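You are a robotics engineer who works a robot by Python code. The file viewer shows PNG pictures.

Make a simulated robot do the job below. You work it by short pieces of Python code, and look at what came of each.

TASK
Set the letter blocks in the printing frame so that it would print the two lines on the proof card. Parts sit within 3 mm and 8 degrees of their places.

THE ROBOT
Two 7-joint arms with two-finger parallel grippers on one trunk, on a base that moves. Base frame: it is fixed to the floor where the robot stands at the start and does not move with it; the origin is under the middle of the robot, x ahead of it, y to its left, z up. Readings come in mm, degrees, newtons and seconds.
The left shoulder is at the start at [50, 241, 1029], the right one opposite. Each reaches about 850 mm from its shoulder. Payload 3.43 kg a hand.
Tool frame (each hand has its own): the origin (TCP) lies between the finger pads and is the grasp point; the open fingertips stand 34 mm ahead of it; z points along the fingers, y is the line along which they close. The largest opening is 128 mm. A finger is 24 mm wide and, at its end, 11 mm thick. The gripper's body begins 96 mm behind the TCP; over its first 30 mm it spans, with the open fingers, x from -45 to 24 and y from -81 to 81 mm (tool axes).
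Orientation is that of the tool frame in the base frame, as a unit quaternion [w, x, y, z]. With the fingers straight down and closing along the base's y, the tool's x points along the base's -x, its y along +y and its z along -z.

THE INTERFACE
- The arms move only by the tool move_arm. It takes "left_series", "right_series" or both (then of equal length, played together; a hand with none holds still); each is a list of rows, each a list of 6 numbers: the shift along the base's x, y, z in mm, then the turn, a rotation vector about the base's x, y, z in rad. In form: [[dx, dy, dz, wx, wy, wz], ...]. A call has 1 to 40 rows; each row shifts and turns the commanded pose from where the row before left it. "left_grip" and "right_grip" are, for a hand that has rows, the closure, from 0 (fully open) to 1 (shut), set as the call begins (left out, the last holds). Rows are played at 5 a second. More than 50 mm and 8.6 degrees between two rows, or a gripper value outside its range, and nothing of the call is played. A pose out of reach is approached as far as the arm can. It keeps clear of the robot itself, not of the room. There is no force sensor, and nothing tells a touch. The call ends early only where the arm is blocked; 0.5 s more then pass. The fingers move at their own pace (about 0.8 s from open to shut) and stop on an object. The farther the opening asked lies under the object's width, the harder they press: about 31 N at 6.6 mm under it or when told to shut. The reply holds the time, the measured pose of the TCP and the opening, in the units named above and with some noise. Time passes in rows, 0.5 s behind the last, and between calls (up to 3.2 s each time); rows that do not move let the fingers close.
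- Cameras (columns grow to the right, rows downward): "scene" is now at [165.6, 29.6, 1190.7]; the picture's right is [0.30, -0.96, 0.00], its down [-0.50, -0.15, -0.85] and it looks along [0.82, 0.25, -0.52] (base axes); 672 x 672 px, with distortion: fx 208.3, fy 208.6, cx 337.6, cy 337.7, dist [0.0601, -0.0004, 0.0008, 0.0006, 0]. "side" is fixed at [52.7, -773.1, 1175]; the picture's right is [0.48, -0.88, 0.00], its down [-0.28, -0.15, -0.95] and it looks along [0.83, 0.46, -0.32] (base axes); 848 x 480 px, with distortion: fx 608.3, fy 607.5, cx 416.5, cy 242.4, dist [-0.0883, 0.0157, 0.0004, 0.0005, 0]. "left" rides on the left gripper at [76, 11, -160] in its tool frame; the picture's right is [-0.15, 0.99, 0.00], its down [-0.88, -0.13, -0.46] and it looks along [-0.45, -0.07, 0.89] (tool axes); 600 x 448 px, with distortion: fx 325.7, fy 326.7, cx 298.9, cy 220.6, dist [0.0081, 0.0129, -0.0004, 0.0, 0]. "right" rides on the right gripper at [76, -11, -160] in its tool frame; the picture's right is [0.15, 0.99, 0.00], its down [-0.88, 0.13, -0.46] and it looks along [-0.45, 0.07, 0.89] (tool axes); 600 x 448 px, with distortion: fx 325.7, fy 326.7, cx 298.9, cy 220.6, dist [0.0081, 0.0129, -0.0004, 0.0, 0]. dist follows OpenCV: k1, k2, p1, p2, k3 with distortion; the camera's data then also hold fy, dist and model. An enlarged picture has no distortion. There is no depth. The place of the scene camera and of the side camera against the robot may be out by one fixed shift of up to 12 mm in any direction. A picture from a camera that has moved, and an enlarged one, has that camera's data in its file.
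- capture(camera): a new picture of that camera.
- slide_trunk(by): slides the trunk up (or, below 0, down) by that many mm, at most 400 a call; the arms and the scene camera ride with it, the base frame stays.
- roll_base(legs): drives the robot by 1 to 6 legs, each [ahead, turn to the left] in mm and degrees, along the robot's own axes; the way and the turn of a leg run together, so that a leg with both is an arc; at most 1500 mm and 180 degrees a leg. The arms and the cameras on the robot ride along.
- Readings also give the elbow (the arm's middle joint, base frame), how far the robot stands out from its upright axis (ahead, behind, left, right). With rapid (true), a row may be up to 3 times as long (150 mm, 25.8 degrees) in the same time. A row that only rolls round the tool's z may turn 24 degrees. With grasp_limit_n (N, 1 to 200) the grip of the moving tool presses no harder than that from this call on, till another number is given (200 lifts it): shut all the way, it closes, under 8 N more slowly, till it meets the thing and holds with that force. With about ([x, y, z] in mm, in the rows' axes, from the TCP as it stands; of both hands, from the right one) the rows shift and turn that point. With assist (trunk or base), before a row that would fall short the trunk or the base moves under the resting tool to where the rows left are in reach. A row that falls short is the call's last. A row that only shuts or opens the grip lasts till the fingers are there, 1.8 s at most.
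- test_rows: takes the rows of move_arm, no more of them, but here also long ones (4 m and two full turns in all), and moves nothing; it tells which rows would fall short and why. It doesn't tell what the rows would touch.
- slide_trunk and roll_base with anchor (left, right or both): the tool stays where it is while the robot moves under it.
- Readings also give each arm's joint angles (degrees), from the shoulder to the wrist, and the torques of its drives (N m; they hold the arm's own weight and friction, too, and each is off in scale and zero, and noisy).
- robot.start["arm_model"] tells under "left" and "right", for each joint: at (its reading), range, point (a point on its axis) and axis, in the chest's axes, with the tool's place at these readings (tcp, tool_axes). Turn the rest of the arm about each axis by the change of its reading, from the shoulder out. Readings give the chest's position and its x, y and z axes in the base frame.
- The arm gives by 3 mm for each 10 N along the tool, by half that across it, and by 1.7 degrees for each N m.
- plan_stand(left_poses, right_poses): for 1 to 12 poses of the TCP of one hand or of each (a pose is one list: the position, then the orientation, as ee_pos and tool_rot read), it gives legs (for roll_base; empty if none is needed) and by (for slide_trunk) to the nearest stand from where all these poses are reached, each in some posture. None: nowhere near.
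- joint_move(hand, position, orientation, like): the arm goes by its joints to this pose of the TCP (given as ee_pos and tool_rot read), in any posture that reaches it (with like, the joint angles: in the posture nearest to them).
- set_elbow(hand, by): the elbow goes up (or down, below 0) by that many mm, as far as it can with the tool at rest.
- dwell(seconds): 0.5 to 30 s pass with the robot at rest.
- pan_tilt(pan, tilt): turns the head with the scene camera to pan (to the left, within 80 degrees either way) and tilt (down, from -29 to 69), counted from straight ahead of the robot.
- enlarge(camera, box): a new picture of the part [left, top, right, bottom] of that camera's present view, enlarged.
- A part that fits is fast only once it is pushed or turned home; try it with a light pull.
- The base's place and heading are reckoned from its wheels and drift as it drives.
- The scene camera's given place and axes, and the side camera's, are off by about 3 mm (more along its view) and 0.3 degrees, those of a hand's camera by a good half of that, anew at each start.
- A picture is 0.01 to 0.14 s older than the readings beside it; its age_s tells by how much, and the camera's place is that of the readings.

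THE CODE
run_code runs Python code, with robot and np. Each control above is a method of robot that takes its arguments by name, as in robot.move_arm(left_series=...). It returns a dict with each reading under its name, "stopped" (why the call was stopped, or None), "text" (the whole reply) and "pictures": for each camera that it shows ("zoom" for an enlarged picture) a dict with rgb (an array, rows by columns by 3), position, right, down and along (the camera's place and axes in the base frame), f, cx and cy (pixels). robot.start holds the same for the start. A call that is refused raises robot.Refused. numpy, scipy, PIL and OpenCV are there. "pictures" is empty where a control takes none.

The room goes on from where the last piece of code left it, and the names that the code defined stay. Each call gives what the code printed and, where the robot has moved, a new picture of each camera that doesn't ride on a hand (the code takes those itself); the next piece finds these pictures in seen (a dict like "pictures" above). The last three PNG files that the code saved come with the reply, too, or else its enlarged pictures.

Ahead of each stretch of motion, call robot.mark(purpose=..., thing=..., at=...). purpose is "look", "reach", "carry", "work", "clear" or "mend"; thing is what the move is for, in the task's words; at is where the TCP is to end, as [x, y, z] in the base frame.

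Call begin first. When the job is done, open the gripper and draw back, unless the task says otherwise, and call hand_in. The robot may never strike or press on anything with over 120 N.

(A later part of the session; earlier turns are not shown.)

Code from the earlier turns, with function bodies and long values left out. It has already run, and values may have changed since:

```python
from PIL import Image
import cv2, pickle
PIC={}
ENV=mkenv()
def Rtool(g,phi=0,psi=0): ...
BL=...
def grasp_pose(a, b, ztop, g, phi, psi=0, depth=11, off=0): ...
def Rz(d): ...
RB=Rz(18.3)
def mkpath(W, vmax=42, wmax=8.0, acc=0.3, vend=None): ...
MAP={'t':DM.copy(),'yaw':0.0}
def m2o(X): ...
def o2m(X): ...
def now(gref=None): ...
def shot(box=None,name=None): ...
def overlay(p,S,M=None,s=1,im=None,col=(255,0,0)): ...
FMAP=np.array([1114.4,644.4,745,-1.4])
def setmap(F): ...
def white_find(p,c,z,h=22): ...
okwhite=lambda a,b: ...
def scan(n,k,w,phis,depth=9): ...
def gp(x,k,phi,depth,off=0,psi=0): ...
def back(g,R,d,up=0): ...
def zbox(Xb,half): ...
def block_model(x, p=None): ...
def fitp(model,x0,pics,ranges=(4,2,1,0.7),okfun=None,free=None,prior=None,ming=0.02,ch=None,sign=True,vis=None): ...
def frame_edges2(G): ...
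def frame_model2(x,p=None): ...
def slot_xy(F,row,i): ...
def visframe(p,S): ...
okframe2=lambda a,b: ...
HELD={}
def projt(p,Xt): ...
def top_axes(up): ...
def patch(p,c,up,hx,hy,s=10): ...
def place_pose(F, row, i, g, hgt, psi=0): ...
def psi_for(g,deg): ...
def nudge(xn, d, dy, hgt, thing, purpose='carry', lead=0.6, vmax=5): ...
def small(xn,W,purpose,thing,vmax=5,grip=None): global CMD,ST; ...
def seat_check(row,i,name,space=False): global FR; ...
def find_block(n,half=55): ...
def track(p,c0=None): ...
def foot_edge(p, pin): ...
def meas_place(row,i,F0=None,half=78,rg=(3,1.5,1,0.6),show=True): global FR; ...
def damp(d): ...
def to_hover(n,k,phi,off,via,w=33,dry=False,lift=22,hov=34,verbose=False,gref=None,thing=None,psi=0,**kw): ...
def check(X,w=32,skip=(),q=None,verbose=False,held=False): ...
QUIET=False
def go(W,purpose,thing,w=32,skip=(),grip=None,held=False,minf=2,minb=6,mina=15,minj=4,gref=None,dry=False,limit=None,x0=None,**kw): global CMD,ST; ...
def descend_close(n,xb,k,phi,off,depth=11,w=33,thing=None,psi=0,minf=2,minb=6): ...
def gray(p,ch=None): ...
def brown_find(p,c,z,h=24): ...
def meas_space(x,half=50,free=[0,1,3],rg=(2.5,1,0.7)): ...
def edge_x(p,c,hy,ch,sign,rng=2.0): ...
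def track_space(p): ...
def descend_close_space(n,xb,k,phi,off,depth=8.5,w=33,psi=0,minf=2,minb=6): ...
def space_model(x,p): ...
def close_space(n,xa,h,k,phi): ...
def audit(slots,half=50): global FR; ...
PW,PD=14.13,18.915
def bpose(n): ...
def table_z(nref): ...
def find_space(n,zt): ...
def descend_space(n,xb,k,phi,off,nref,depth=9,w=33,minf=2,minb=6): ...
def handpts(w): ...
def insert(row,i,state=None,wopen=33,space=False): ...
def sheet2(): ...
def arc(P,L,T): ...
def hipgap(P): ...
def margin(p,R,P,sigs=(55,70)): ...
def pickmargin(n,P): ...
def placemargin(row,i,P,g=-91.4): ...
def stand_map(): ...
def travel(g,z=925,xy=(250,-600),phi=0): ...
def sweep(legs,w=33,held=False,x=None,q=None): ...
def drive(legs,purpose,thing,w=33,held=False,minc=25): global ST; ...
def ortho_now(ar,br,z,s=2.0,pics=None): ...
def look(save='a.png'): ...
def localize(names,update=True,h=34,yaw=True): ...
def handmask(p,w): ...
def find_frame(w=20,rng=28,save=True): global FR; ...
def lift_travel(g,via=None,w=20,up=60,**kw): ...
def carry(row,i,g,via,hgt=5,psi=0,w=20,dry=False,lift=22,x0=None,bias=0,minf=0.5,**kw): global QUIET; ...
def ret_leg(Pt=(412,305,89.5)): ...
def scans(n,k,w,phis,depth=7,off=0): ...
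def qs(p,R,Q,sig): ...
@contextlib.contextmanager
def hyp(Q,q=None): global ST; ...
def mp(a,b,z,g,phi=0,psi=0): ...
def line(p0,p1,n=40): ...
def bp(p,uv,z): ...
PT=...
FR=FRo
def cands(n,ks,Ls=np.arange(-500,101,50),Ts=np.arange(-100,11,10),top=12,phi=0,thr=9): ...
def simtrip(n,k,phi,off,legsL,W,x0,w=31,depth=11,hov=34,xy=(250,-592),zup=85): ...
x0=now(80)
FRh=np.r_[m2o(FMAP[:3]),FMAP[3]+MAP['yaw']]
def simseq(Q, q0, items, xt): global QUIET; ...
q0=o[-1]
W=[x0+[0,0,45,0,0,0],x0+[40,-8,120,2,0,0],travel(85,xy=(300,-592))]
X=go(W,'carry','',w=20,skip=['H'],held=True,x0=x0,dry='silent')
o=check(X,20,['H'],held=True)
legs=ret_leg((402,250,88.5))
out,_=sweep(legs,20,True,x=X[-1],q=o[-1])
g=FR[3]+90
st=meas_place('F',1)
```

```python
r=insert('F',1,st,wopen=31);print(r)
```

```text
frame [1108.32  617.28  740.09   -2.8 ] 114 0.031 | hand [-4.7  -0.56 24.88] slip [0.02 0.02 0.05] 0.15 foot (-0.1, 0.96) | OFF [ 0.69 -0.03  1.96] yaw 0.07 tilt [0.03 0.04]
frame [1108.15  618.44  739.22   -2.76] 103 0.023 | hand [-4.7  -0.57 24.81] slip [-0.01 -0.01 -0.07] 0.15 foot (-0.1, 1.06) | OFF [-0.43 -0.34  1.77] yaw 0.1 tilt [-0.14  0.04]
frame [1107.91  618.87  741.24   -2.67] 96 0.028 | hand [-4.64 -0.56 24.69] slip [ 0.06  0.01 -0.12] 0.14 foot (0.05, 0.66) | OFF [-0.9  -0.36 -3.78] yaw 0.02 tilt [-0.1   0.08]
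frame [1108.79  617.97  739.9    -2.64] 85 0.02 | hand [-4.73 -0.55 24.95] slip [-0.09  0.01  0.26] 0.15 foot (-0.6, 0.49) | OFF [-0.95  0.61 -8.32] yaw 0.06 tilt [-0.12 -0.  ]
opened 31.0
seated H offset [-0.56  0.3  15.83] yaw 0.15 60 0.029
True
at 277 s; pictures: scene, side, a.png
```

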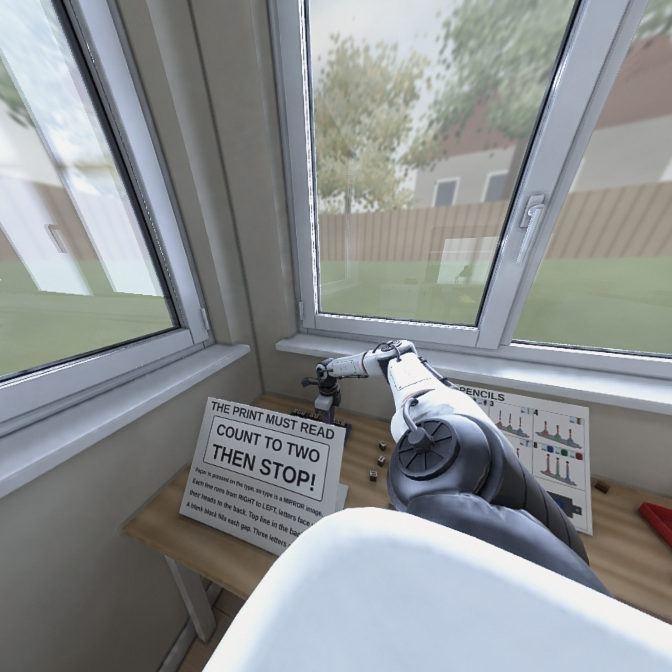

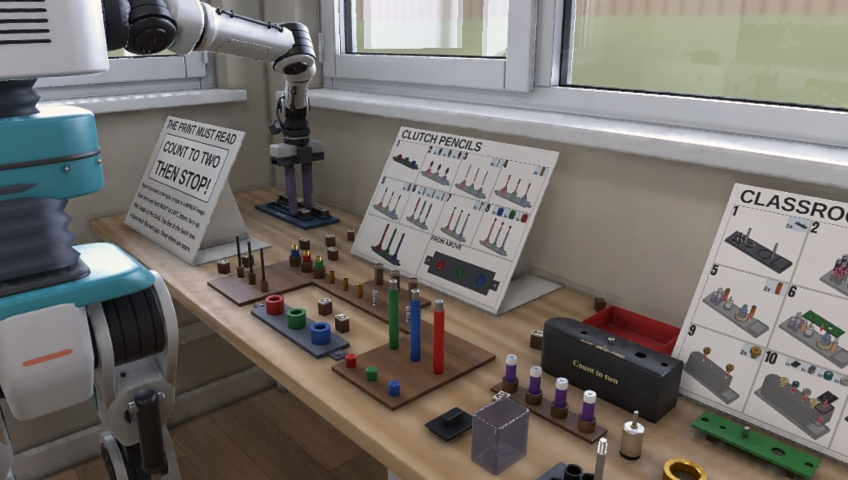

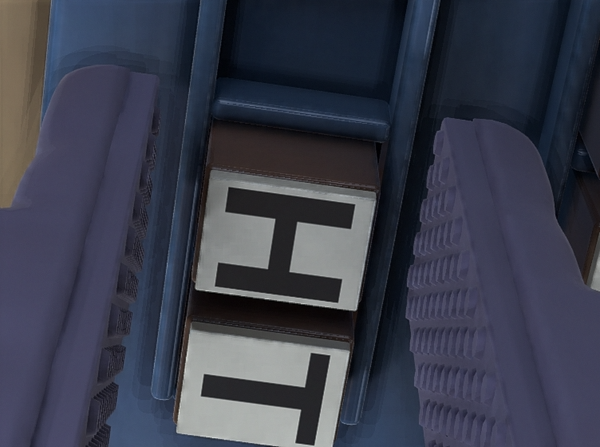

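```python
HELD.clear()
via=[[1050,470,835,118,0,0]]
X=to_hover('E',90,0,4.6,via,w=31,lift=24,dry=True)
X=to_hover('E',90,0,4.6,via,w=31,lift=24,minf=0.5,minb=20)
xb,p=find_block('E');Image.fromarray(np.hstack([p['rgb'][:447],shot()['rgb'][:447]])).save('a.png')
```

```text
rows 17 fing (4.5, 'set_F1', 0) body (33.3, 'card', 10) arm (68.1, 'sill', 0)  jmargin (25, 2) minJ6 20 q [  44.  115. -115.  108.  -86.   20. -107.] sig 24
rows 16 fing (4.5, 'set_F1', 0) body (33.6, 'card', 10) arm (68.1, 'sill', 0)  jmargin (26, 2) minJ6 25 q [  43.  121. -111.  112.  -84.   25. -111.] sig 28
  t 280.2 err [ 1.4  1.2 -0.9  0.1  0.  -0.1] w 31.0 q [  45.  122. -112.  112.  -84.   26. -111.] sig 30  
found E [976.52 273.32 745.94  89.53] vs map [2.  0.4 0.2 0.8] 60 0.006
at 280 s; pictures: scene, side, a.png
```

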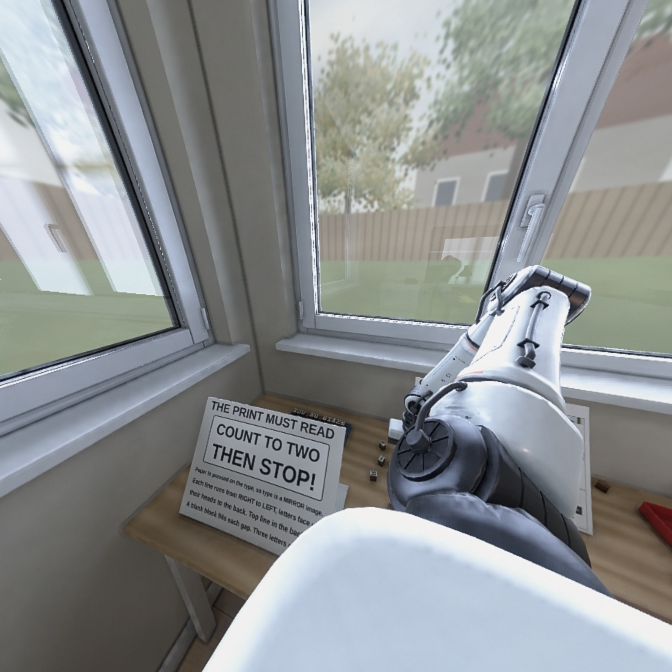

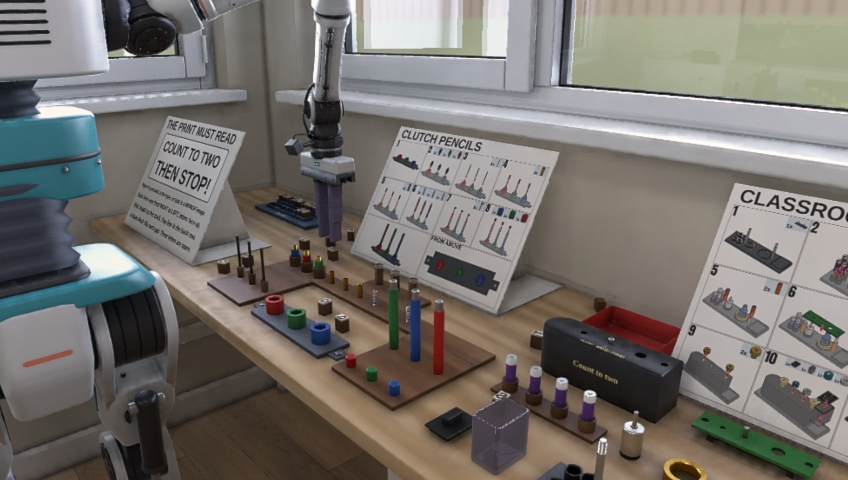

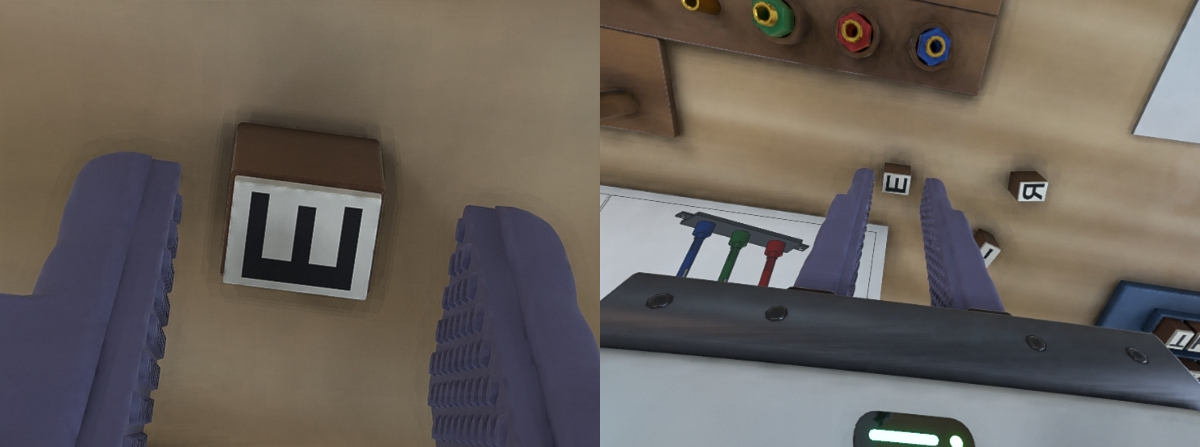

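```python
xb[3]=xb[3]%360
g_,R_=gp(xb,90,0,11,4.6);print(g_,now(180))
ok=descend_close('E',xb,90,0,4.6,w=31);print(ok);assert ok
Image.open('a.png').save('b.png')
g=FR[3]+90
carry('F',2,g,[[1040,460,845,122,0,0]],lift=40,bias=1,x0=now(180),hgt=6)
st=meas_place('F',2)
```

```text
[971.92272426 273.35304224 768.94155312 179.53083231   0.           0.        ] [971.32327504 274.2102318  801.77346689 178.76223298   0.04183448  -0.0923253 ]
rows 4 fing (29.3, 'pcard', 4) body (69.1, 'pcard', 4) arm (153.0, 'pcard', 4)  jmargin (25, 2) minJ6 21 q [  46.  115. -116.  107.  -86.   21. -109.] sig 25
  t 281.3 err [ 0.5 -0.7  0.1  0.1 -0.1 -0. ] w 31.0 q [  45.  116. -116.  107.  -85.   21. -110.] sig 25  
block [976.66 272.68 745.78  89.51  14.13  18.92   2.  ] 60 0.019 in tool [-4.23  0.06 23.29]
closed, width 19.1
held at [-4.13 -0.43 23.37] 0.06 foot (-0.25, 0.17) (-0.2, 0.22)
True
rows 23 fing (5.1, 'set_F1', 23) body (32.2, 'card', 7) arm (68.1, 'sill', 23) ('held', (5.4, 'rowF', 23)) jmargin (23, 2) minJ6 21 q [ 48.  75. -70.  52. -85.  67. -26.] sig 75
  t 287.1 err [-2.7 -0.1  1.   0.   0.1 -0.2] w 19.1 q [ 46.  75. -68.  53. -86.  66. -26.] sig 75  
frame [1107.28  618.23  740.67   -2.79] 115 0.02 | hand [-4.15 -0.44 23.39] slip [-0.02 -0.01  0.02] 0.08 foot (-0.15, 0.74) | OFF [-2.04 -0.14  6.55] yaw 0.09 tilt [ 0.06 -0.15]
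at 287 s; pictures: scene, side, b.png, a.png
```

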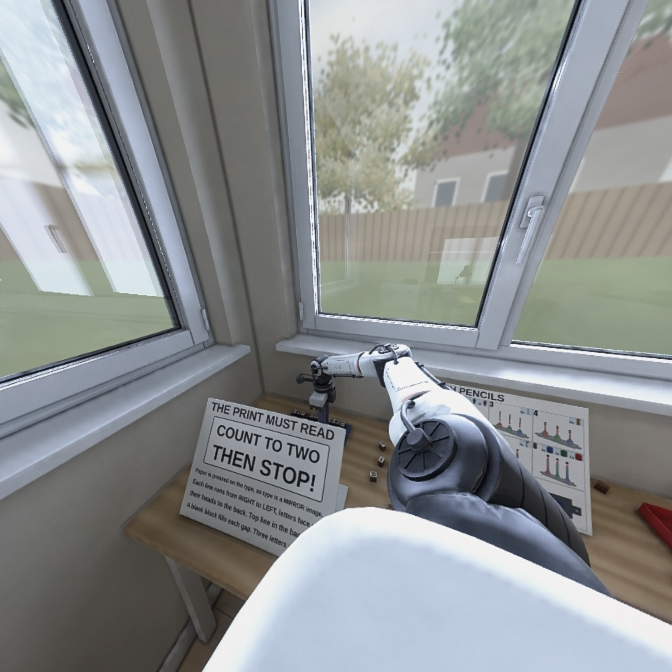

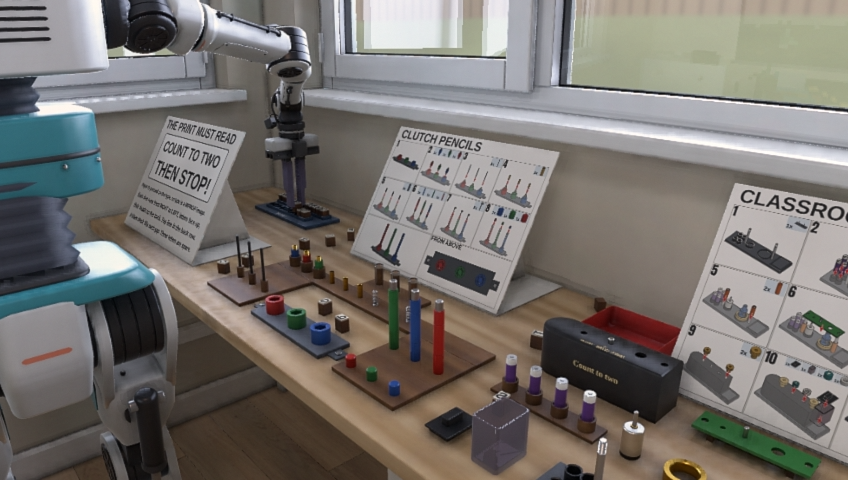

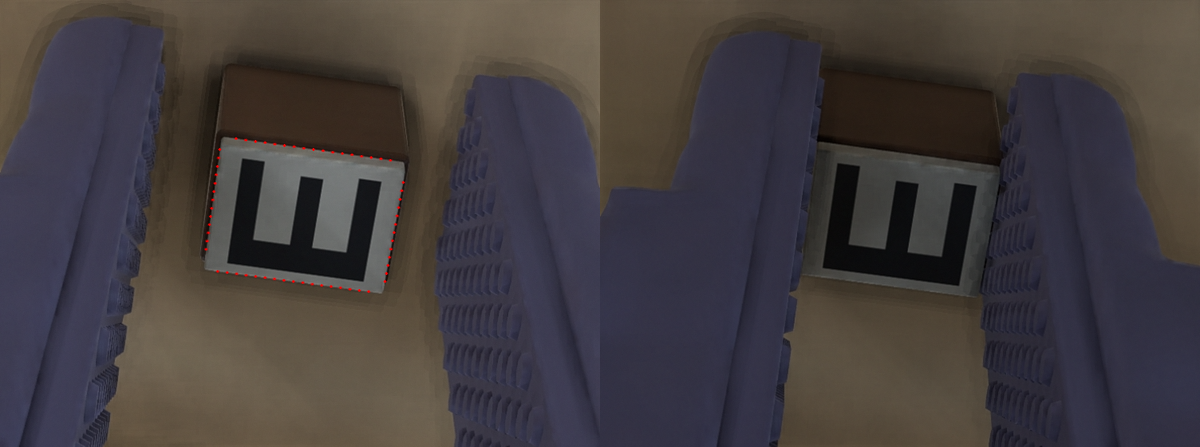

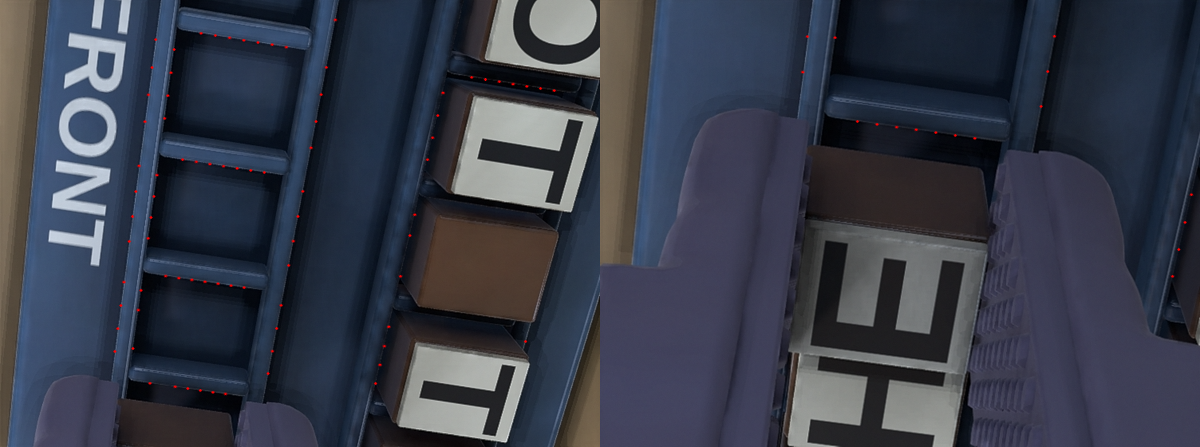

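```python
r=insert('F',2,st,wopen=31);print(r)
scan('N2',90,31,[0,-5,-8,-11]);scan('N2',-90,31,[0,5])
```

```text
frame [1107.84  618.86  740.35   -2.78] 97 0.03 | hand [-4.1  -0.44 23.21] slip [ 0.05  0.   -0.18] 0.08 foot (-0.15, 1.0) | OFF [0.61 0.71 1.87] yaw 0.01 tilt [-0.06 -0.1 ]
frame [1108.25  617.84  739.37   -2.73] 116 0.023 | hand [-4.14 -0.44 23.38] slip [-0.04 -0.    0.16] 0.08 foot (-0.15, 1.15) | OFF [-0.4  -0.43  1.57] yaw 0.11 tilt [-0.09 -0.2 ]
frame [1108.26  618.84  740.95   -2.68] 96 0.027 | hand [-4.15 -0.43 23.39] slip [-0.01  0.01  0.02] 0.08 foot (1.25, 0.47) | OFF [ 0.21  0.59 -2.94] yaw 0.08 tilt [-0.01 -0.1 ]
frame [1109.14  618.98  740.14   -2.74] 97 0.024 | hand [-4.14 -0.43 23.37] slip [ 0.01 -0.   -0.02] 0.08 foot (0.4, 0.49) | OFF [ 0.24 -0.29 -8.  ] yaw 0.09 tilt [-0.08 -0.17]
opened 31.2
seated E offset [-0.07 -0.25 16.1 ] yaw 0.05 60 0.022
True
N2 106 0 [((16.2, 'O3'), (24.7, 'card')), ((26.5, 'O3'), (34.7, 'card')), ((45.7, 'lead0'), (31.1, 'card'))]
N2 106 -5 [((16.2, 'O3'), (27.7, 'card')), ((26.9, 'O3'), (41.9, 'card')), ((40.0, 'lead0'), (52.0, 'card'))]
N2 106 -8 [((16.2, 'O3'), (29.9, 'card')), ((27.2, 'O3'), (44.1, 'card')), ((36.9, 'lead0'), (58.3, 'card'))]
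N2 106 -11 [((16.2, 'O3'), (32.5, 'card')), ((27.4, 'O3'), (46.5, 'card')), ((34.2, 'lead0'), (60.6, 'card'))]
N2 -74 0 [((17.5, 'O3'), (25.7, 'card')), ((27.3, 'O3'), (26.0, 'card')), ((48.4, 'lead0'), (31.1, 'card'))]
N2 -74 5 [((17.4, 'O3'), (37.6, 'card')), ((27.6, 'O3'), (39.7, 'card')), ((42.6, 'lead0'), (45.1, 'card'))]
at 291 s; pictures: scene, side, a.png
```

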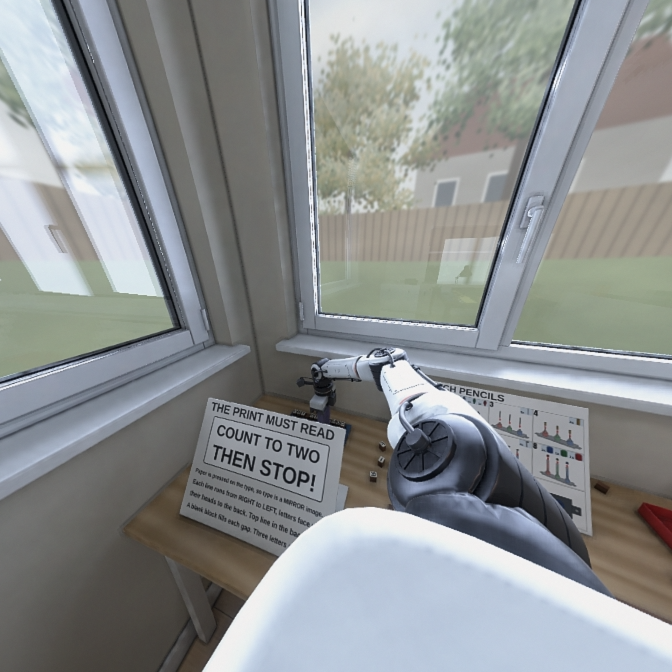

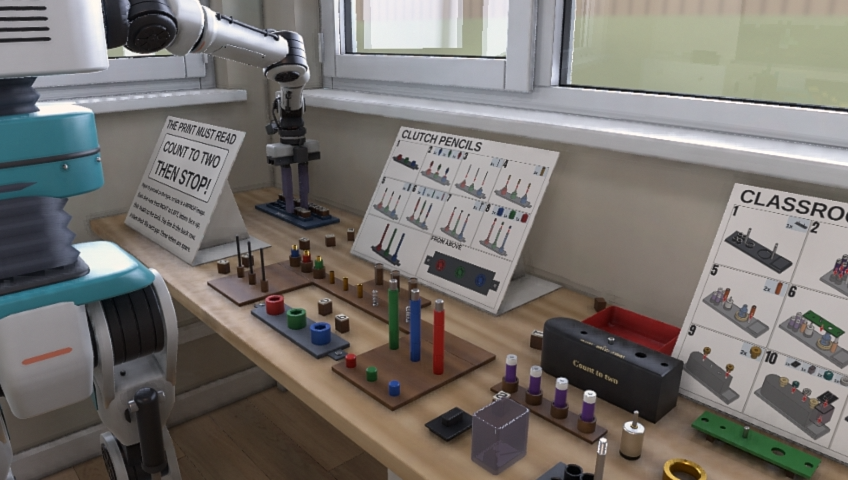

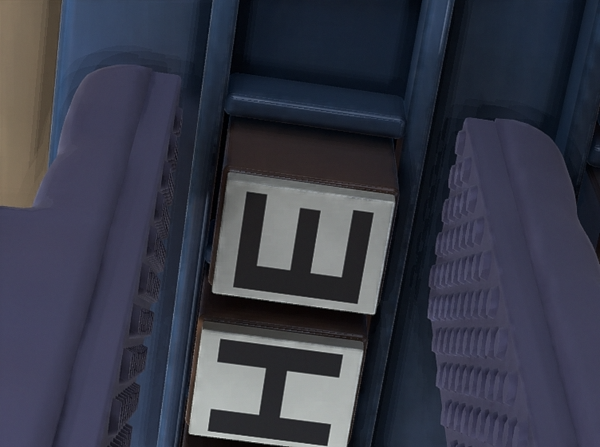

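```python
HELD.clear()
print(MAP,stand_map())
for phi,via in [(0,[mp(1025,440,850,92),mp(900,365,880,100)]),(0,[mp(1020,410,835,92),mp(895,335,850,102),mp(838,360,840,106)]),(-5,[mp(1020,430,840,92,-2),mp(890,355,855,102,-5)])]:
    X=to_hover('N2',90,phi,4.6,[list(v) for v in via],w=31,lift=24,dry=True)
```

```text
{'t': array([-19.90358091,   0.67081548,  -4.75466598]), 'yaw': np.float64(-1.3318826019808392)} [405.59241236 254.725449    87.95388871]
rows 16 fing (4.3, 'set_F2', 0) body (23.9, 'card', 16) arm (59.5, 'card', 16)  jmargin (6, 4) minJ6 33 q [  29.  102.  -93.  130. -134.   38.   33.] sig 39
rows 16 fing (4.3, 'set_F2', 0) body (16.9, 'card', 10) arm (59.7, 'card', 16)  jmargin (5, 4) minJ6 24 q [  32.  102.  -95.  130. -134.   39.   32.] sig 39
rows 15 fing (4.3, 'set_F2', 0) body (21.7, 'card', 9) arm (68.7, 'sill', 1)  jmargin (7, 4) minJ6 20 q [  40.  105. -107.  130. -142.   32.   35.] sig 35
at 291 s; pictures: none, as the robot has not moved
```

```python
for phi,via in [(0,[mp(1025,435,830,92,-4),mp(905,365,828,100,-12,psi_for(100,5)),mp(848,378,818,104,-6,psi_for(100,2))]),
                (0,[mp(1025,435,830,95,-4),mp(905,368,825,112,-11,psi_for(100,6)),mp(848,380,816,108,-6,psi_for(100,3))]),
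                (-4,[mp(1025,435,830,92,-4),mp(905,368,826,100,-13,psi_for(100,4)),mp(848,380,816,104,-8,psi_for(100,2))])]:
    X=to_hover('N2',90,phi,4.6,[list(v) for v in via],w=31,lift=24,dry=True)
print(psi_for(100,5),Rtool(100,0,psi_for(100,5))[:,2])
```

```text
rows 15 fing (4.3, 'set_F2', 0) body (11.6, 'card', 9) arm (60.4, 'card', 15)  jmargin (8, 4) minJ6 11 q [  44.  102. -106.  130. -133.   40.   29.] sig 42
rows 15 fing (4.3, 'set_F2', 0) body (14.1, 'card', 9) arm (61.0, 'card', 15)  jmargin (8, 4) minJ6 11 q [  52.  103. -113.  130. -132.   42.   27.] sig 44
rows 15 fing (4.3, 'set_F2', 0) body (15.5, 'card', 9) arm (68.7, 'sill', 1)  jmargin (8, 4) minJ6 10 q [  50.  105. -114.  130. -138.   36.   30.] sig 40
-5 [ 0.08583165  0.01513444 -0.9961947 ]
at 291 s; pictures: none, as the robot has not moved
```

```python
ps=lambda d: psi_for(100,-d)
for phi,via in [(0,[mp(1025,430,832,92,-2,ps(1)),mp(895,350,832,100,-8,ps(5)),mp(842,372,818,104,-4,ps(2))]),
                (0,[mp(1025,440,850,92,0,ps(1)),mp(895,372,872,102,0,ps(6)),mp(838,385,835,105,0,ps(3))]),
                (0,[mp(1025,435,845,95,0,ps(2)),mp(885,365,860,106,-3,ps(8)),mp(834,383,825,106,-1,ps(3))])]:
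    X=to_hover('N2',90,phi,4.6,[list(v) for v in via],w=31,lift=24,dry=True)
```

```text
rows 15 fing (4.3, 'set_F2', 0) body (20.4, 'card', 11) arm (59.9, 'card', 15)  jmargin (9, 4) minJ6 12 q [  35.  102.  -98.  130. -134.   39.   32.] sig 40
rows 16 fing (4.3, 'set_F2', 0) body (23.9, 'card', 16) arm (59.5, 'card', 16)  jmargin (8, 4) minJ6 34 q [  28.  102.  -92.  130. -135.   38.   33.] sig 38
rows 16 fing (4.3, 'set_F2', 0) body (20.2, 'card', 11) arm (59.5, 'card', 16)  jmargin (8, 4) minJ6 28 q [  28.  102.  -92.  130. -135.   38.   33.] sig 38
at 291 s; pictures: none, as the robot has not moved
```

```python
viaN=[list(v) for v in [mp(1025,440,850,92,0,ps(1)),mp(895,370,872,102,0,ps(6)),mp(838,385,835,105,0,ps(3))]]
X=to_hover('N2',90,0,4.6,viaN,w=31,lift=24,minf=0.5,minb=20,minj=5)
xb,p=find_block('N2');Image.fromarray(np.hstack([p['rgb'][:447],shot()['rgb'][:447]])).save('a.png')
```

```text
rows 15 fing (4.3, 'set_F2', 0) body (26.5, 'card', 11) arm (68.7, 'sill', 1)  jmargin (8, 4) minJ6 34 q [  28.  108.  -88.  135. -129.   39.   29.] sig 40
  t 294.2 err [ 0.4 -0.9 -2.  -0.4 -0.   0.3] w 31.2 q [  36.  109.  -95.  135. -127.   41.   26.] sig 42  
found N2 [823.55 364.03 744.64  14.43] vs map [-0.3 -2.  -1.1  0.1] 60 0.004
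at 294 s; pictures: scene, side, a.png
```

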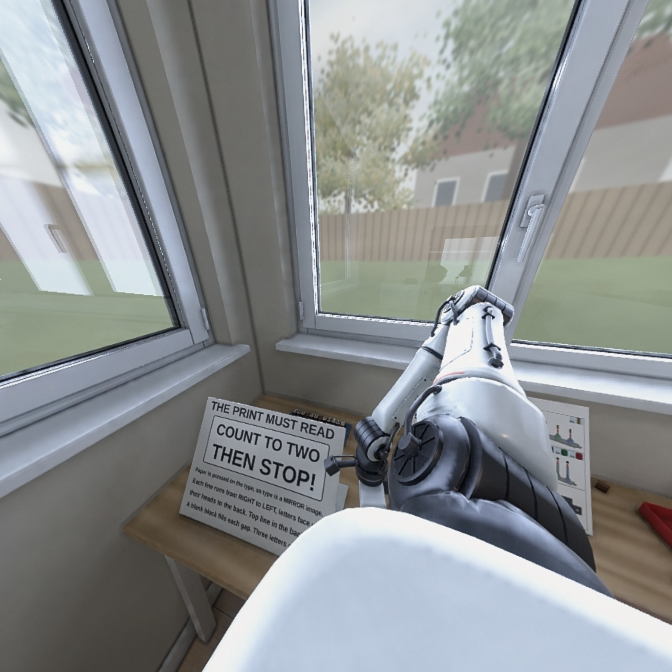

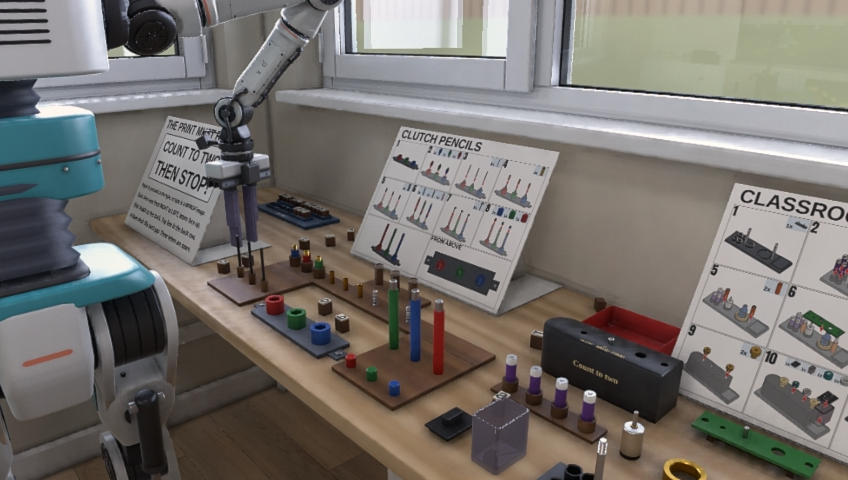

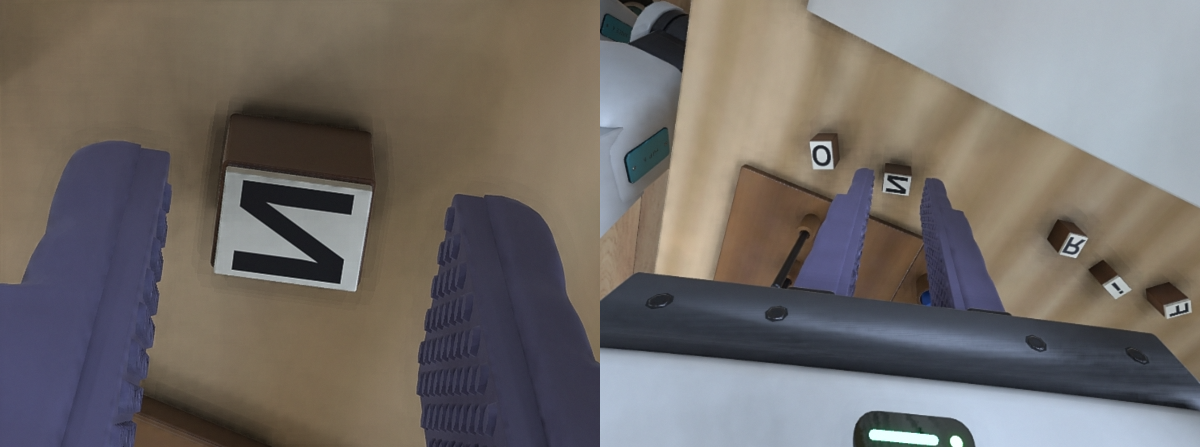

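```python
xo,po=find_block('O3');PIC['N2hover']=shot()
ok=descend_close('N2',xb,90,0,4.6,w=31);print(ok);assert ok
Image.open('a.png').save('b.png')
g=FR[3]+90
via=[list(v) for v in [mp(838,384,835,105,0,ps(3)),mp(897,370,872,102,0,ps(6)),mp(1025,470,856,92,0,ps(1))]]
X=carry('F',3,g,via,lift=30,bias=1,x0=now(105),hgt=6,dry=True)
```

```text
found O3 [768.8  363.53 743.69 112.47] vs map [-0.3 -2.3 -2.1  0. ] 60 0.008
rows 4 fing (16.3, 'O3', 4) body (24.0, 'card', 4) arm (61.2, 'card', 4)  jmargin (9, 4) minJ6 39 q [  36.  102.  -99.  131. -134.   39.   31.] sig 40
  t 295.4 err [ 0.2  0.5  1.4  0.2 -0.2 -0.2] w 31.2 q [  36.  103.  -99.  131. -135.   39.   32.] sig 39  
block [823.61 364.45 745.27  14.59  14.13  18.92   2.  ] 60 0.01 in tool [-4.7  -0.28 23.71]
closed, width 19.0
held at [-4.59 -0.45 23.37] 0.07 foot (-0.1, 0.39) (-0.1, 0.39)
True
rows 21 fing (4.1, 'set_F2', 21) body (25.0, 'card', 0) arm (62.0, 'card', 0) ('held', (5.4, 'rowF', 21)) jmargin (7, 4) minJ6 37 q [ 46.  69. -60.  46. -92.  71. -28.] sig 84
rows 15 fing (24.9, 'set_F2', 15) body (28.8, 'card', 3) arm (72.3, 'sill', 15) ('held', (11.5, 'set_F2', 15)) jmargin (7, 4) minJ6 37 q [ 46.  73. -60.  51. -92.  73. -26.] sig 84
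at 296 s; pictures: scene, side, a.png, b.png
```

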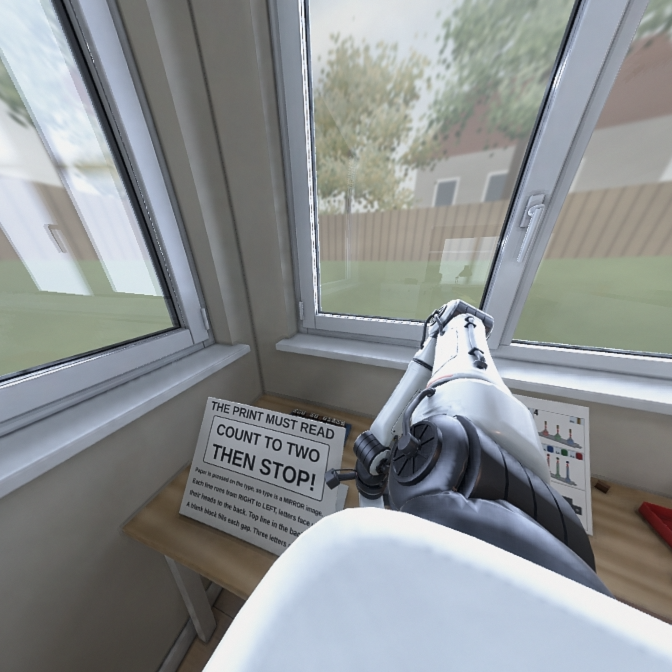

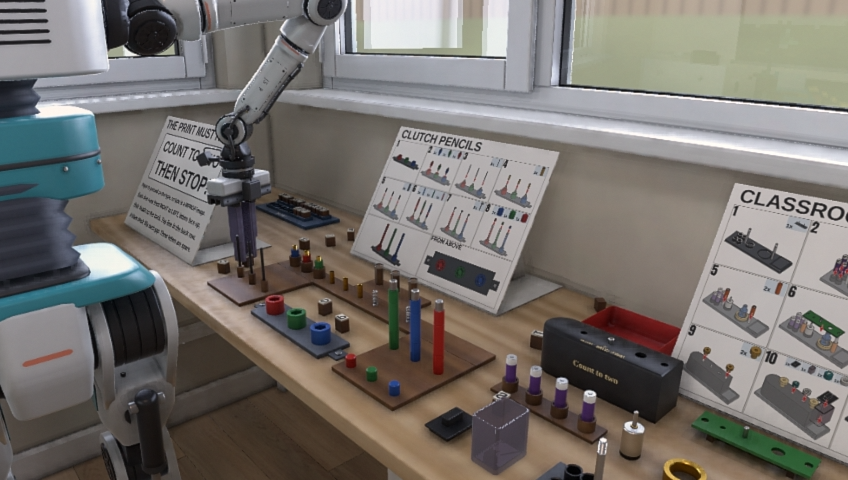

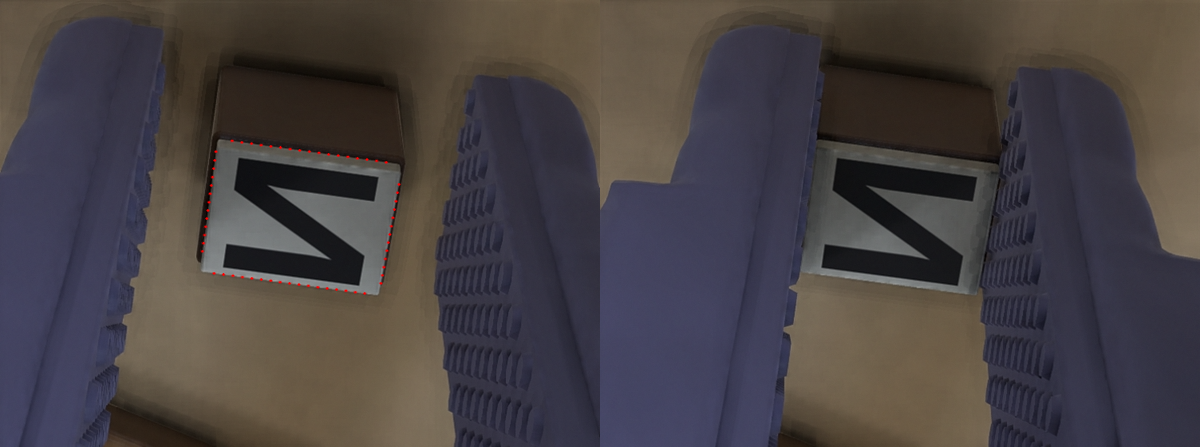

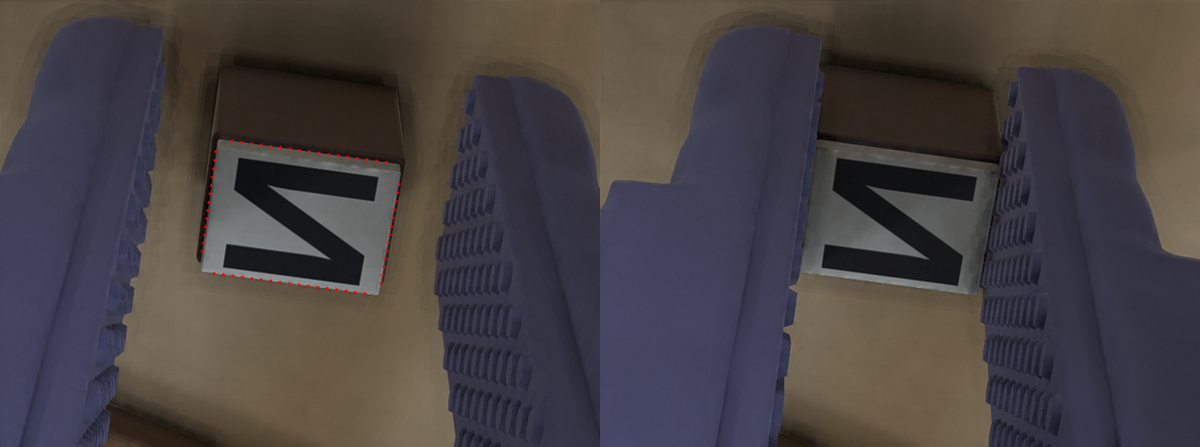

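```python
X=carry('F',3,g,via,lift=30,bias=1,x0=now(105),hgt=6,minj=5)
st=meas_place('F',3)
```

```text
rows 21 fing (4.1, 'set_F2', 21) body (25.0, 'card', 0) arm (62.0, 'card', 0) ('held', (5.4, 'rowF', 21)) jmargin (7, 4) minJ6 37 q [ 46.  69. -60.  46. -92.  71. -28.] sig 84
  t 300.4 err [-2.1  1.   0.9 -0.4  0.3  0.1] w 19.0 q [ 47.  69. -63.  45. -90.  71. -28.] sig 82  
frame [1107.76  619.49  740.36   -2.78] 119 0.031 | hand [-4.69 -0.45 23.34] slip [-0.1   0.   -0.03] 0.1 foot (2.05, 0.62) | OFF [-0.87  1.13  6.85] yaw -0.31 tilt [0.25 0.08]
at 300 s; pictures: scene, side, a.png
```

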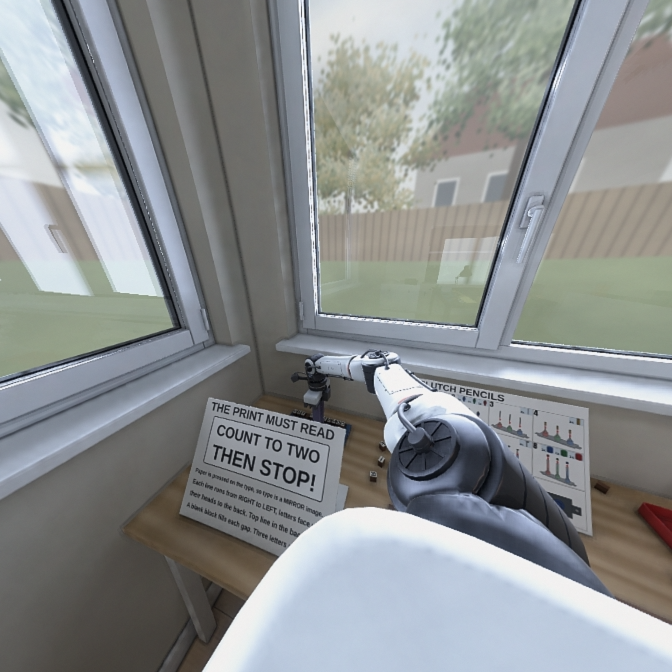

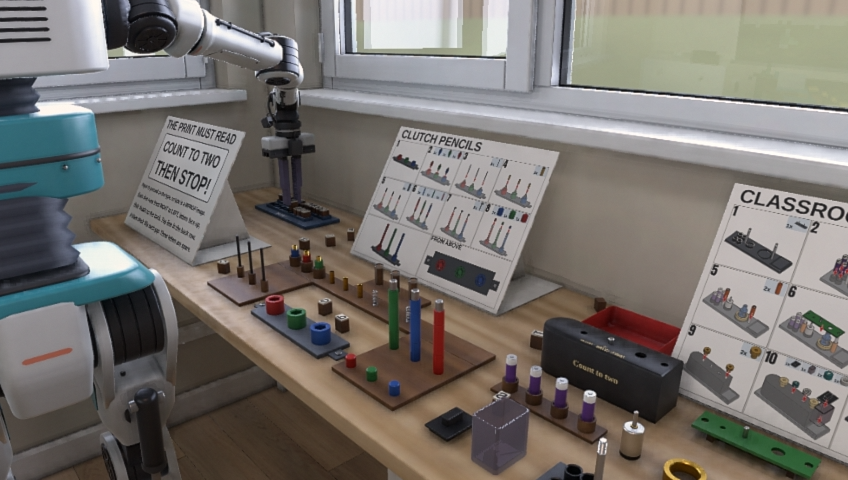

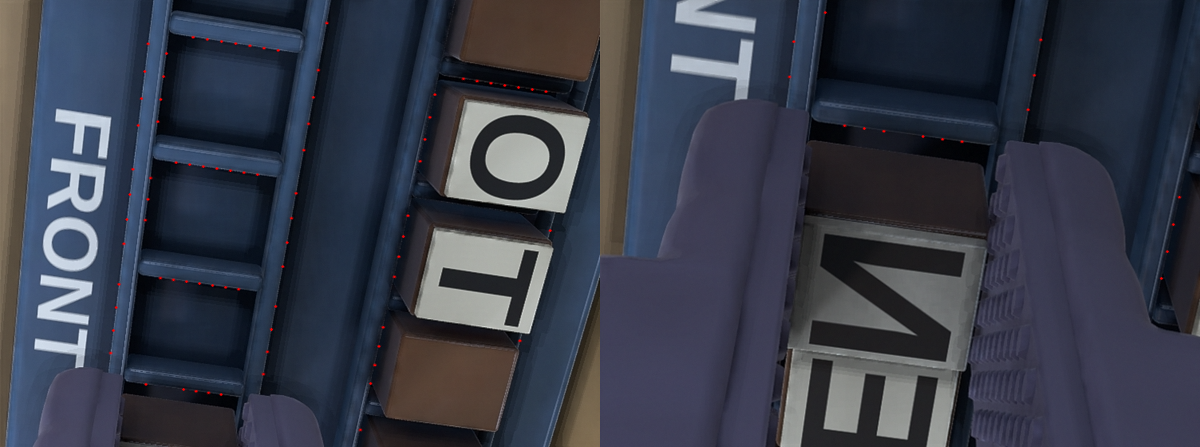

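```python
r=insert('F',3,st,wopen=31);print(r)
```

```text
frame [1109.16  618.85  739.83   -2.74] 118 0.028 | hand [-4.74 -0.45 23.47] slip [-0.05  0.    0.13] 0.09 foot (-0.1, 0.98) | OFF [-0.35  0.01  1.75] yaw -0.32 tilt [0.18 0.11]
frame [1108.38  618.1   740.12   -2.63] 112 0.033 | hand [-4.77 -0.45 23.44] slip [-0.03 -0.01 -0.03] 0.09 foot (1.85, 0.5) | OFF [ 0.03 -0.   -3.  ] yaw -0.32 tilt [0.19 0.12]
frame [1107.84  617.98  739.15   -2.64] 116 0.032 | hand [-4.74 -0.46 23.37] slip [ 0.03 -0.01 -0.06] 0.09 foot (0.35, 0.55) | OFF [ 0.08 -0.35 -7.97] yaw -0.29 tilt [0.27 0.17]
opened 30.8
seated N2 offset [-0.01 -0.42 16.05] yaw -0.35 60 0.027
True
at 304 s; pictures: scene, side, a.png
```

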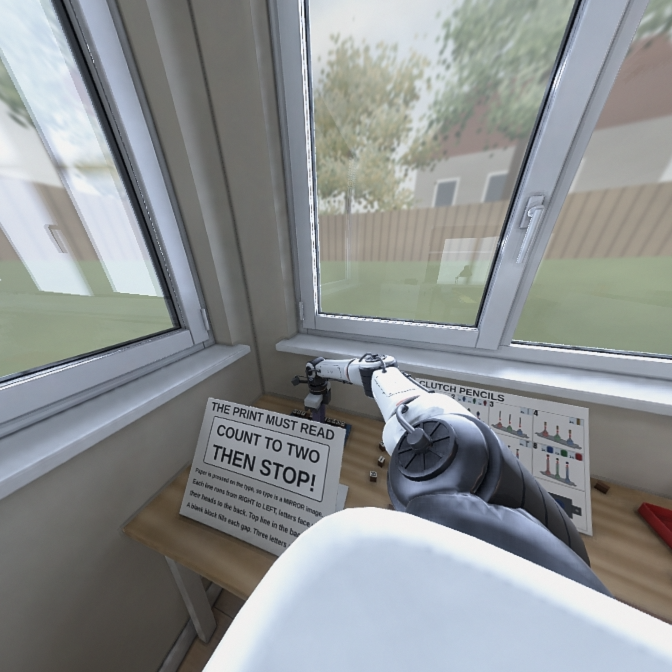

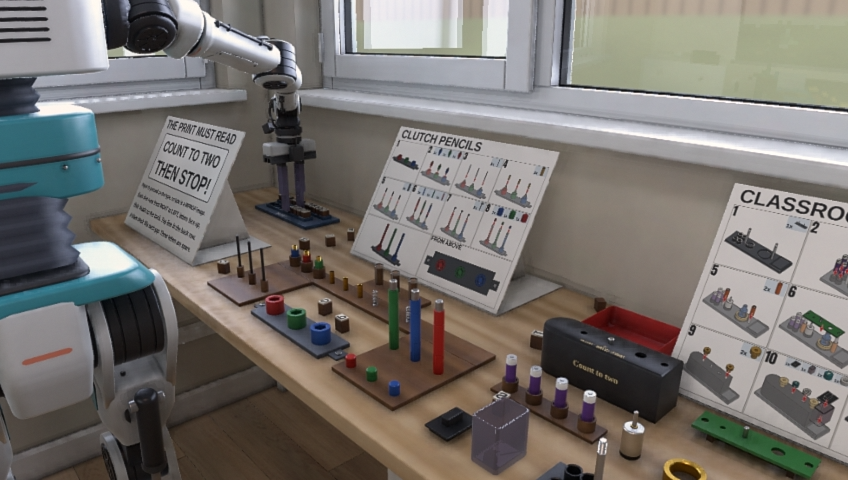

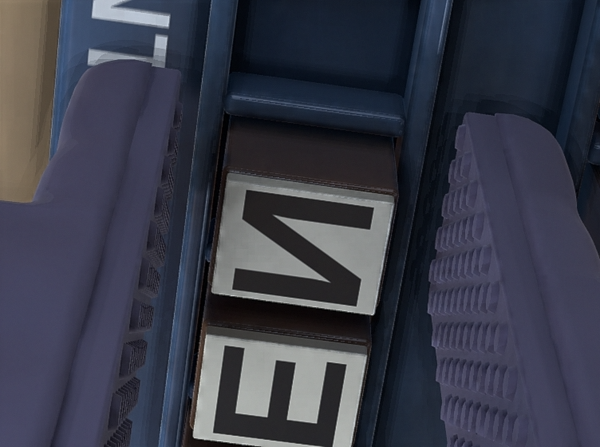

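```python
HELD.clear()
pO=PIC['O4hover'];MO=dict(t=np.array([-5.15-1.1,4.48-0.9,-4.0]),yaw=-0.94)
o2mO=lambda X:(np.array(X,float)-MO['t'])@Rz(MO['yaw']);m2oO=lambda X:np.array(X,float)@Rz(MO['yaw']).T+MO['t']
L=lambda p0,p1,n=60: np.linspace(m2oO(p0),m2oO(p1),n)
S=np.vstack([L([1235,-300,726.5],[1235,-50,726.5]),L([1030,-128,727],[1183,-128,991]),L([1030,-128,727],[1224,-128,727]),L([1040,-272,763],[1145,-272,763])])
im=overlay(pO,S,None,2);Image.fromarray(im[:640]).save('a.png')
for e in ENV:
    if e[0] in('pcard','pfin'): print(e[0],e[2],e[3].round(2),e[4])
```

```text
pcard [1106.5   82.5  859. ] [[ 0.5   0.   -0.87]
 [ 0.    1.    0.  ]
 [ 0.87  0.    0.5 ]] [152.56555968 210.5          3.        ]
pfin [1167.5   82.5  803.5] [[1. 0. 0.]
 [0. 1. 0.]
 [0. 0. 1.]] [ 47.5 127.5  76.5]
at 304 s; pictures: a.png
```

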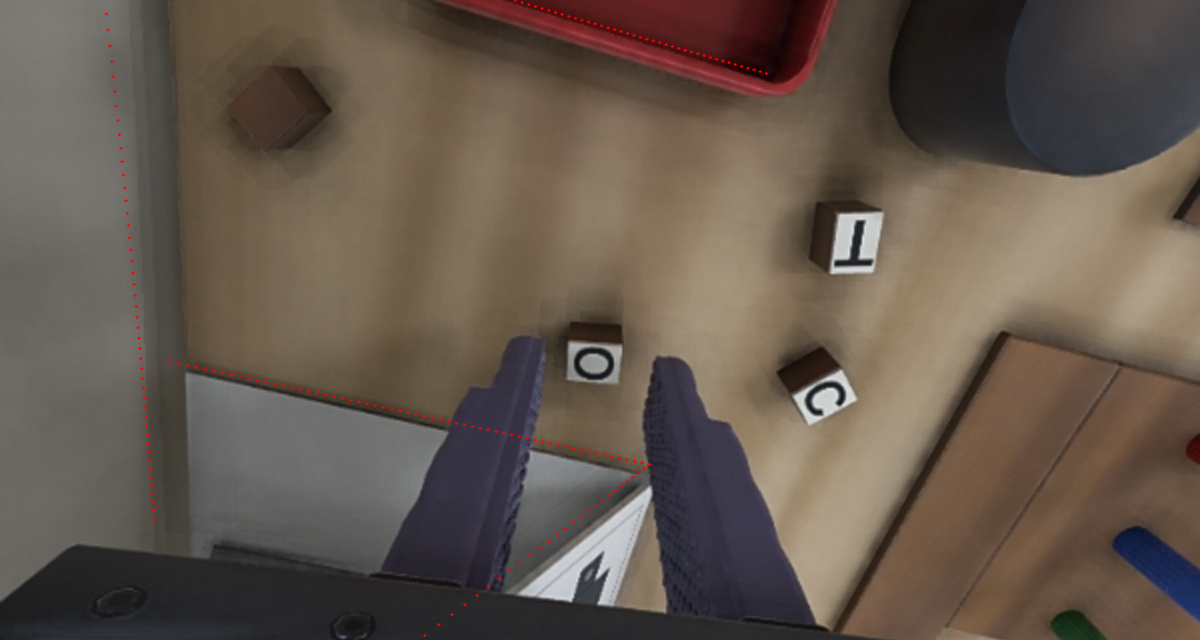

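```python
print([(k,np.round(RB@v['position']).tolist(),v['rgb'].shape) for k,v in PIC.items()])
pn=shot();PIC['F3seat']=pn
z1=robot.enlarge(camera='side',box=[200,60,400,215])['pictures']['zoom'];z2=robot.enlarge(camera='scene',box=[220,320,340,440])['pictures']['zoom']
Image.fromarray(z1['rgb']).save('a.png');Image.fromarray(z2['rgb']).save('b.png');Image.fromarray(cv2.resize(pn['rgb'],None,fx=2,fy=2,interpolation=cv2.INTER_CUBIC)[:660]).save('c.png')
```

```text
[('s1', [148.0, 80.0, 1191.0], (672, 672, 3)), ('s2', [148.0, 80.0, 1191.0], (672, 672, 3)), ('d1', [293.0, -717.0, 1175.0], (482, 848, 3)), ('d2', [293.0, -717.0, 1175.0], (482, 848, 3)), ('d3', [293.0, -717.0, 1175.0], (482, 848, 3)), ('d4', [293.0, -717.0, 1175.0], (482, 848, 3)), ('s0', [148.0, 80.0, 1191.0], (672, 672, 3)), ('s3', [148.0, 80.0, 1191.0], (672, 672, 3)), ('d0', [293.0, -717.0, 1175.0], (482, 848, 3)), ('d5', [293.0, -717.0, 1175.0], (482, 848, 3)), ('side', [293.0, -717.0, 1175.0], (480, 848, 3)), ('scene', [148.0, 80.0, 1191.0], (672, 672, 3)), ('s4', [148.0, 80.0, 1191.0], (672, 672, 3)), ('d6', [293.0, -717.0, 1175.0], (482, 848, 3)), ('s5', [148.0, 80.0, 1191.0], (672, 672, 3)), ('w1', [148.0, 80.0, 1191.0], (672, 672, 3)), ('w2', [293.0, -717.0, 1175.0], (482, 848, 3)), ('w3', [148.0, 80.0, 1191.0], (672, 672, 3)), ('down', [128.0, 3.0, 1139.0], (672, 672, 3)), ('r1', [128.0, 3.0, 1139.0], (672, 672, 3)), ('r2', [128.0, 3.0, 1139.0], (672, 672, 3)), ('r3', [128.0, 3.0, 1139.0], (672, 672, 3)), ('card', [293.0, -717.0, 1175.0], (482, 848, 3)), ('card2', [164.0, 54.0, 1384.0], (672, 672, 3)), ('h1', [164.0, 54.0, 1384.0], (672, 672, 3)), ('h2', [164.0, 54.0, 1384.0], (672, 672, 3)), ('h3', [164.0, 54.0, 1384.0], (672, 672, 3)), ('h4', [164.0, 54.0, 1384.0], (672, 672, 3)), ('h5', [164.0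, 54.0, 1384.0], (672, 672, 3)), ('scene2', [164.0, 54.0, 1384.0], (672, 672, 3)), ('rh0', [405.0, -278.0, 1260.0], (448, 600, 3)), ('rh0z', [405.0, -278.0, 1260.0], (447, 600, 3)), ('fs', [293.0, -717.0, 1175.0], (482, 848, 3)), ('legs', [405.0, -278.0, 1260.0], (447, 600, 3)), ('rh1', [813.0, 777.0, 1259.0], (448, 600, 3)), ('hip', [293.0, -717.0, 1175.0], (482, 848, 3)), ('legs2', [813.0, 777.0, 1259.0], (447, 600, 3)), ('cardv', [518.0, 587.0, 1389.0], (672, 672, 3)), ('bin', [813.0, 777.0, 1259.0], (447, 600, 3)), ('rh2', [1018.0, 765.0, 1214.0], (448, 600, 3)), ('fr1', [1018.0, 765.0, 1214.0], (447, 600, 3)), ('fr2', [1018.0, 765.0, 1214.0], (447, 600, 3)), ('fr3', [1018.0, 765.0, 1214.0], (447, 600, 3)), ('fr4', [1018.0, 765.0, 1214.0], (447, 600, 3)), ('rh3', [1079.0, 500.0, 1215.0], (448, 600, 3)), ('b1', [1079.0, 500.0, 1215.0], (447, 600, 3)), ('b2', [1079.0, 500.0, 1215.0], (447, 600, 3)), ('b3', [1079.0, 500.0, 1215.0], (447, 600, 3)), ('b4', [1079.0, 500.0, 1215.0], (447, 600, 3)), ('sill1', [1079.0, 500.0, 1215.0], (447, 600, 3)), ('sill2', [558.0, 597.0, 1390.0], (672, 672, 3)), ('wr', [558.0, 597.0, 1390.0], (672, 672, 3)), ('W_h', [1138.0, 441.0, 985.0], (447, 600, 3)), ('W_h0', [1138.0, 441.0, 985.0], (448, 600, 3)), ('O1_h', [1138.0, 441.0, 985.0], (447, 600, 3)), ('fr_h', [1138.0, 441.0, 985.0], (447, 600, 3)), ('W_g0', [1158.0, 444.0, 947.0], (447, 600, 3)), ('W_g1', [1158.0, 444.0, 947.0], (448, 600, 3)), ('sv', [293.0, -717.0, 1175.0], (482, 848, 3)), ('W_g2', [1158.0, 444.0, 947.0], (447, 600, 3)), ('O1_g', [1158.0, 444.0, 947.0], (447, 600, 3)), ('fr_g', [1158.0, 444.0, 947.0], (447, 600, 3)), ('W_h2', [1152.0, 470.0, 965.0], (447, 600, 3)), ('W_c', [1167.0, 468.0, 941.0], (447, 600, 3)), ('W_s', [1021.0, 565.0, 940.0], (447, 600, 3)), ('W_r', [1021.0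, 565.0, 940.0], (447, 600, 3)), ('W_h4', [1090.0, 569.0, 962.0], (447, 600, 3)), ('fr5', [1090.0, 569.0, 962.0], (447, 600, 3)), ('ft', [1090.0, 569.0, 962.0], (447, 600, 3)), ('sp1', [1155.0, 444.0, 954.0], (447, 600, 3)), ('lid', [942.0, -138.0, 1083.0], (447, 600, 3)), ('T4v', [942.0, -138.0, 1083.0], (447, 600, 3)), ('lid2', [824.0, -247.0, 964.0], (447, 600, 3)), ('Uside', [293.0, -717.0, 1175.0], (482, 848, 3)), ('O4hover', [1072.0, -269.0, 964.0], (448, 600, 3)), ('Chover', [1036.0, -243.0, 962.0], (448, 600, 3)), ('S1', [839.0, -414.0, 1086.0], (447, 600, 3)), ('T4far', [839.0, -414.0, 1086.0], (448, 600, 3)), ('T4hover', [943.0, -385.0, 1004.0], (447, 600, 3)), ('Hhover', [802.0, 206.0, 962.0], (447, 600, 3)), ('N2hover', [795.0, 441.0, 961.0], (448, 600, 3))]
at 304 s; pictures: a.png, b.png, c.png
```

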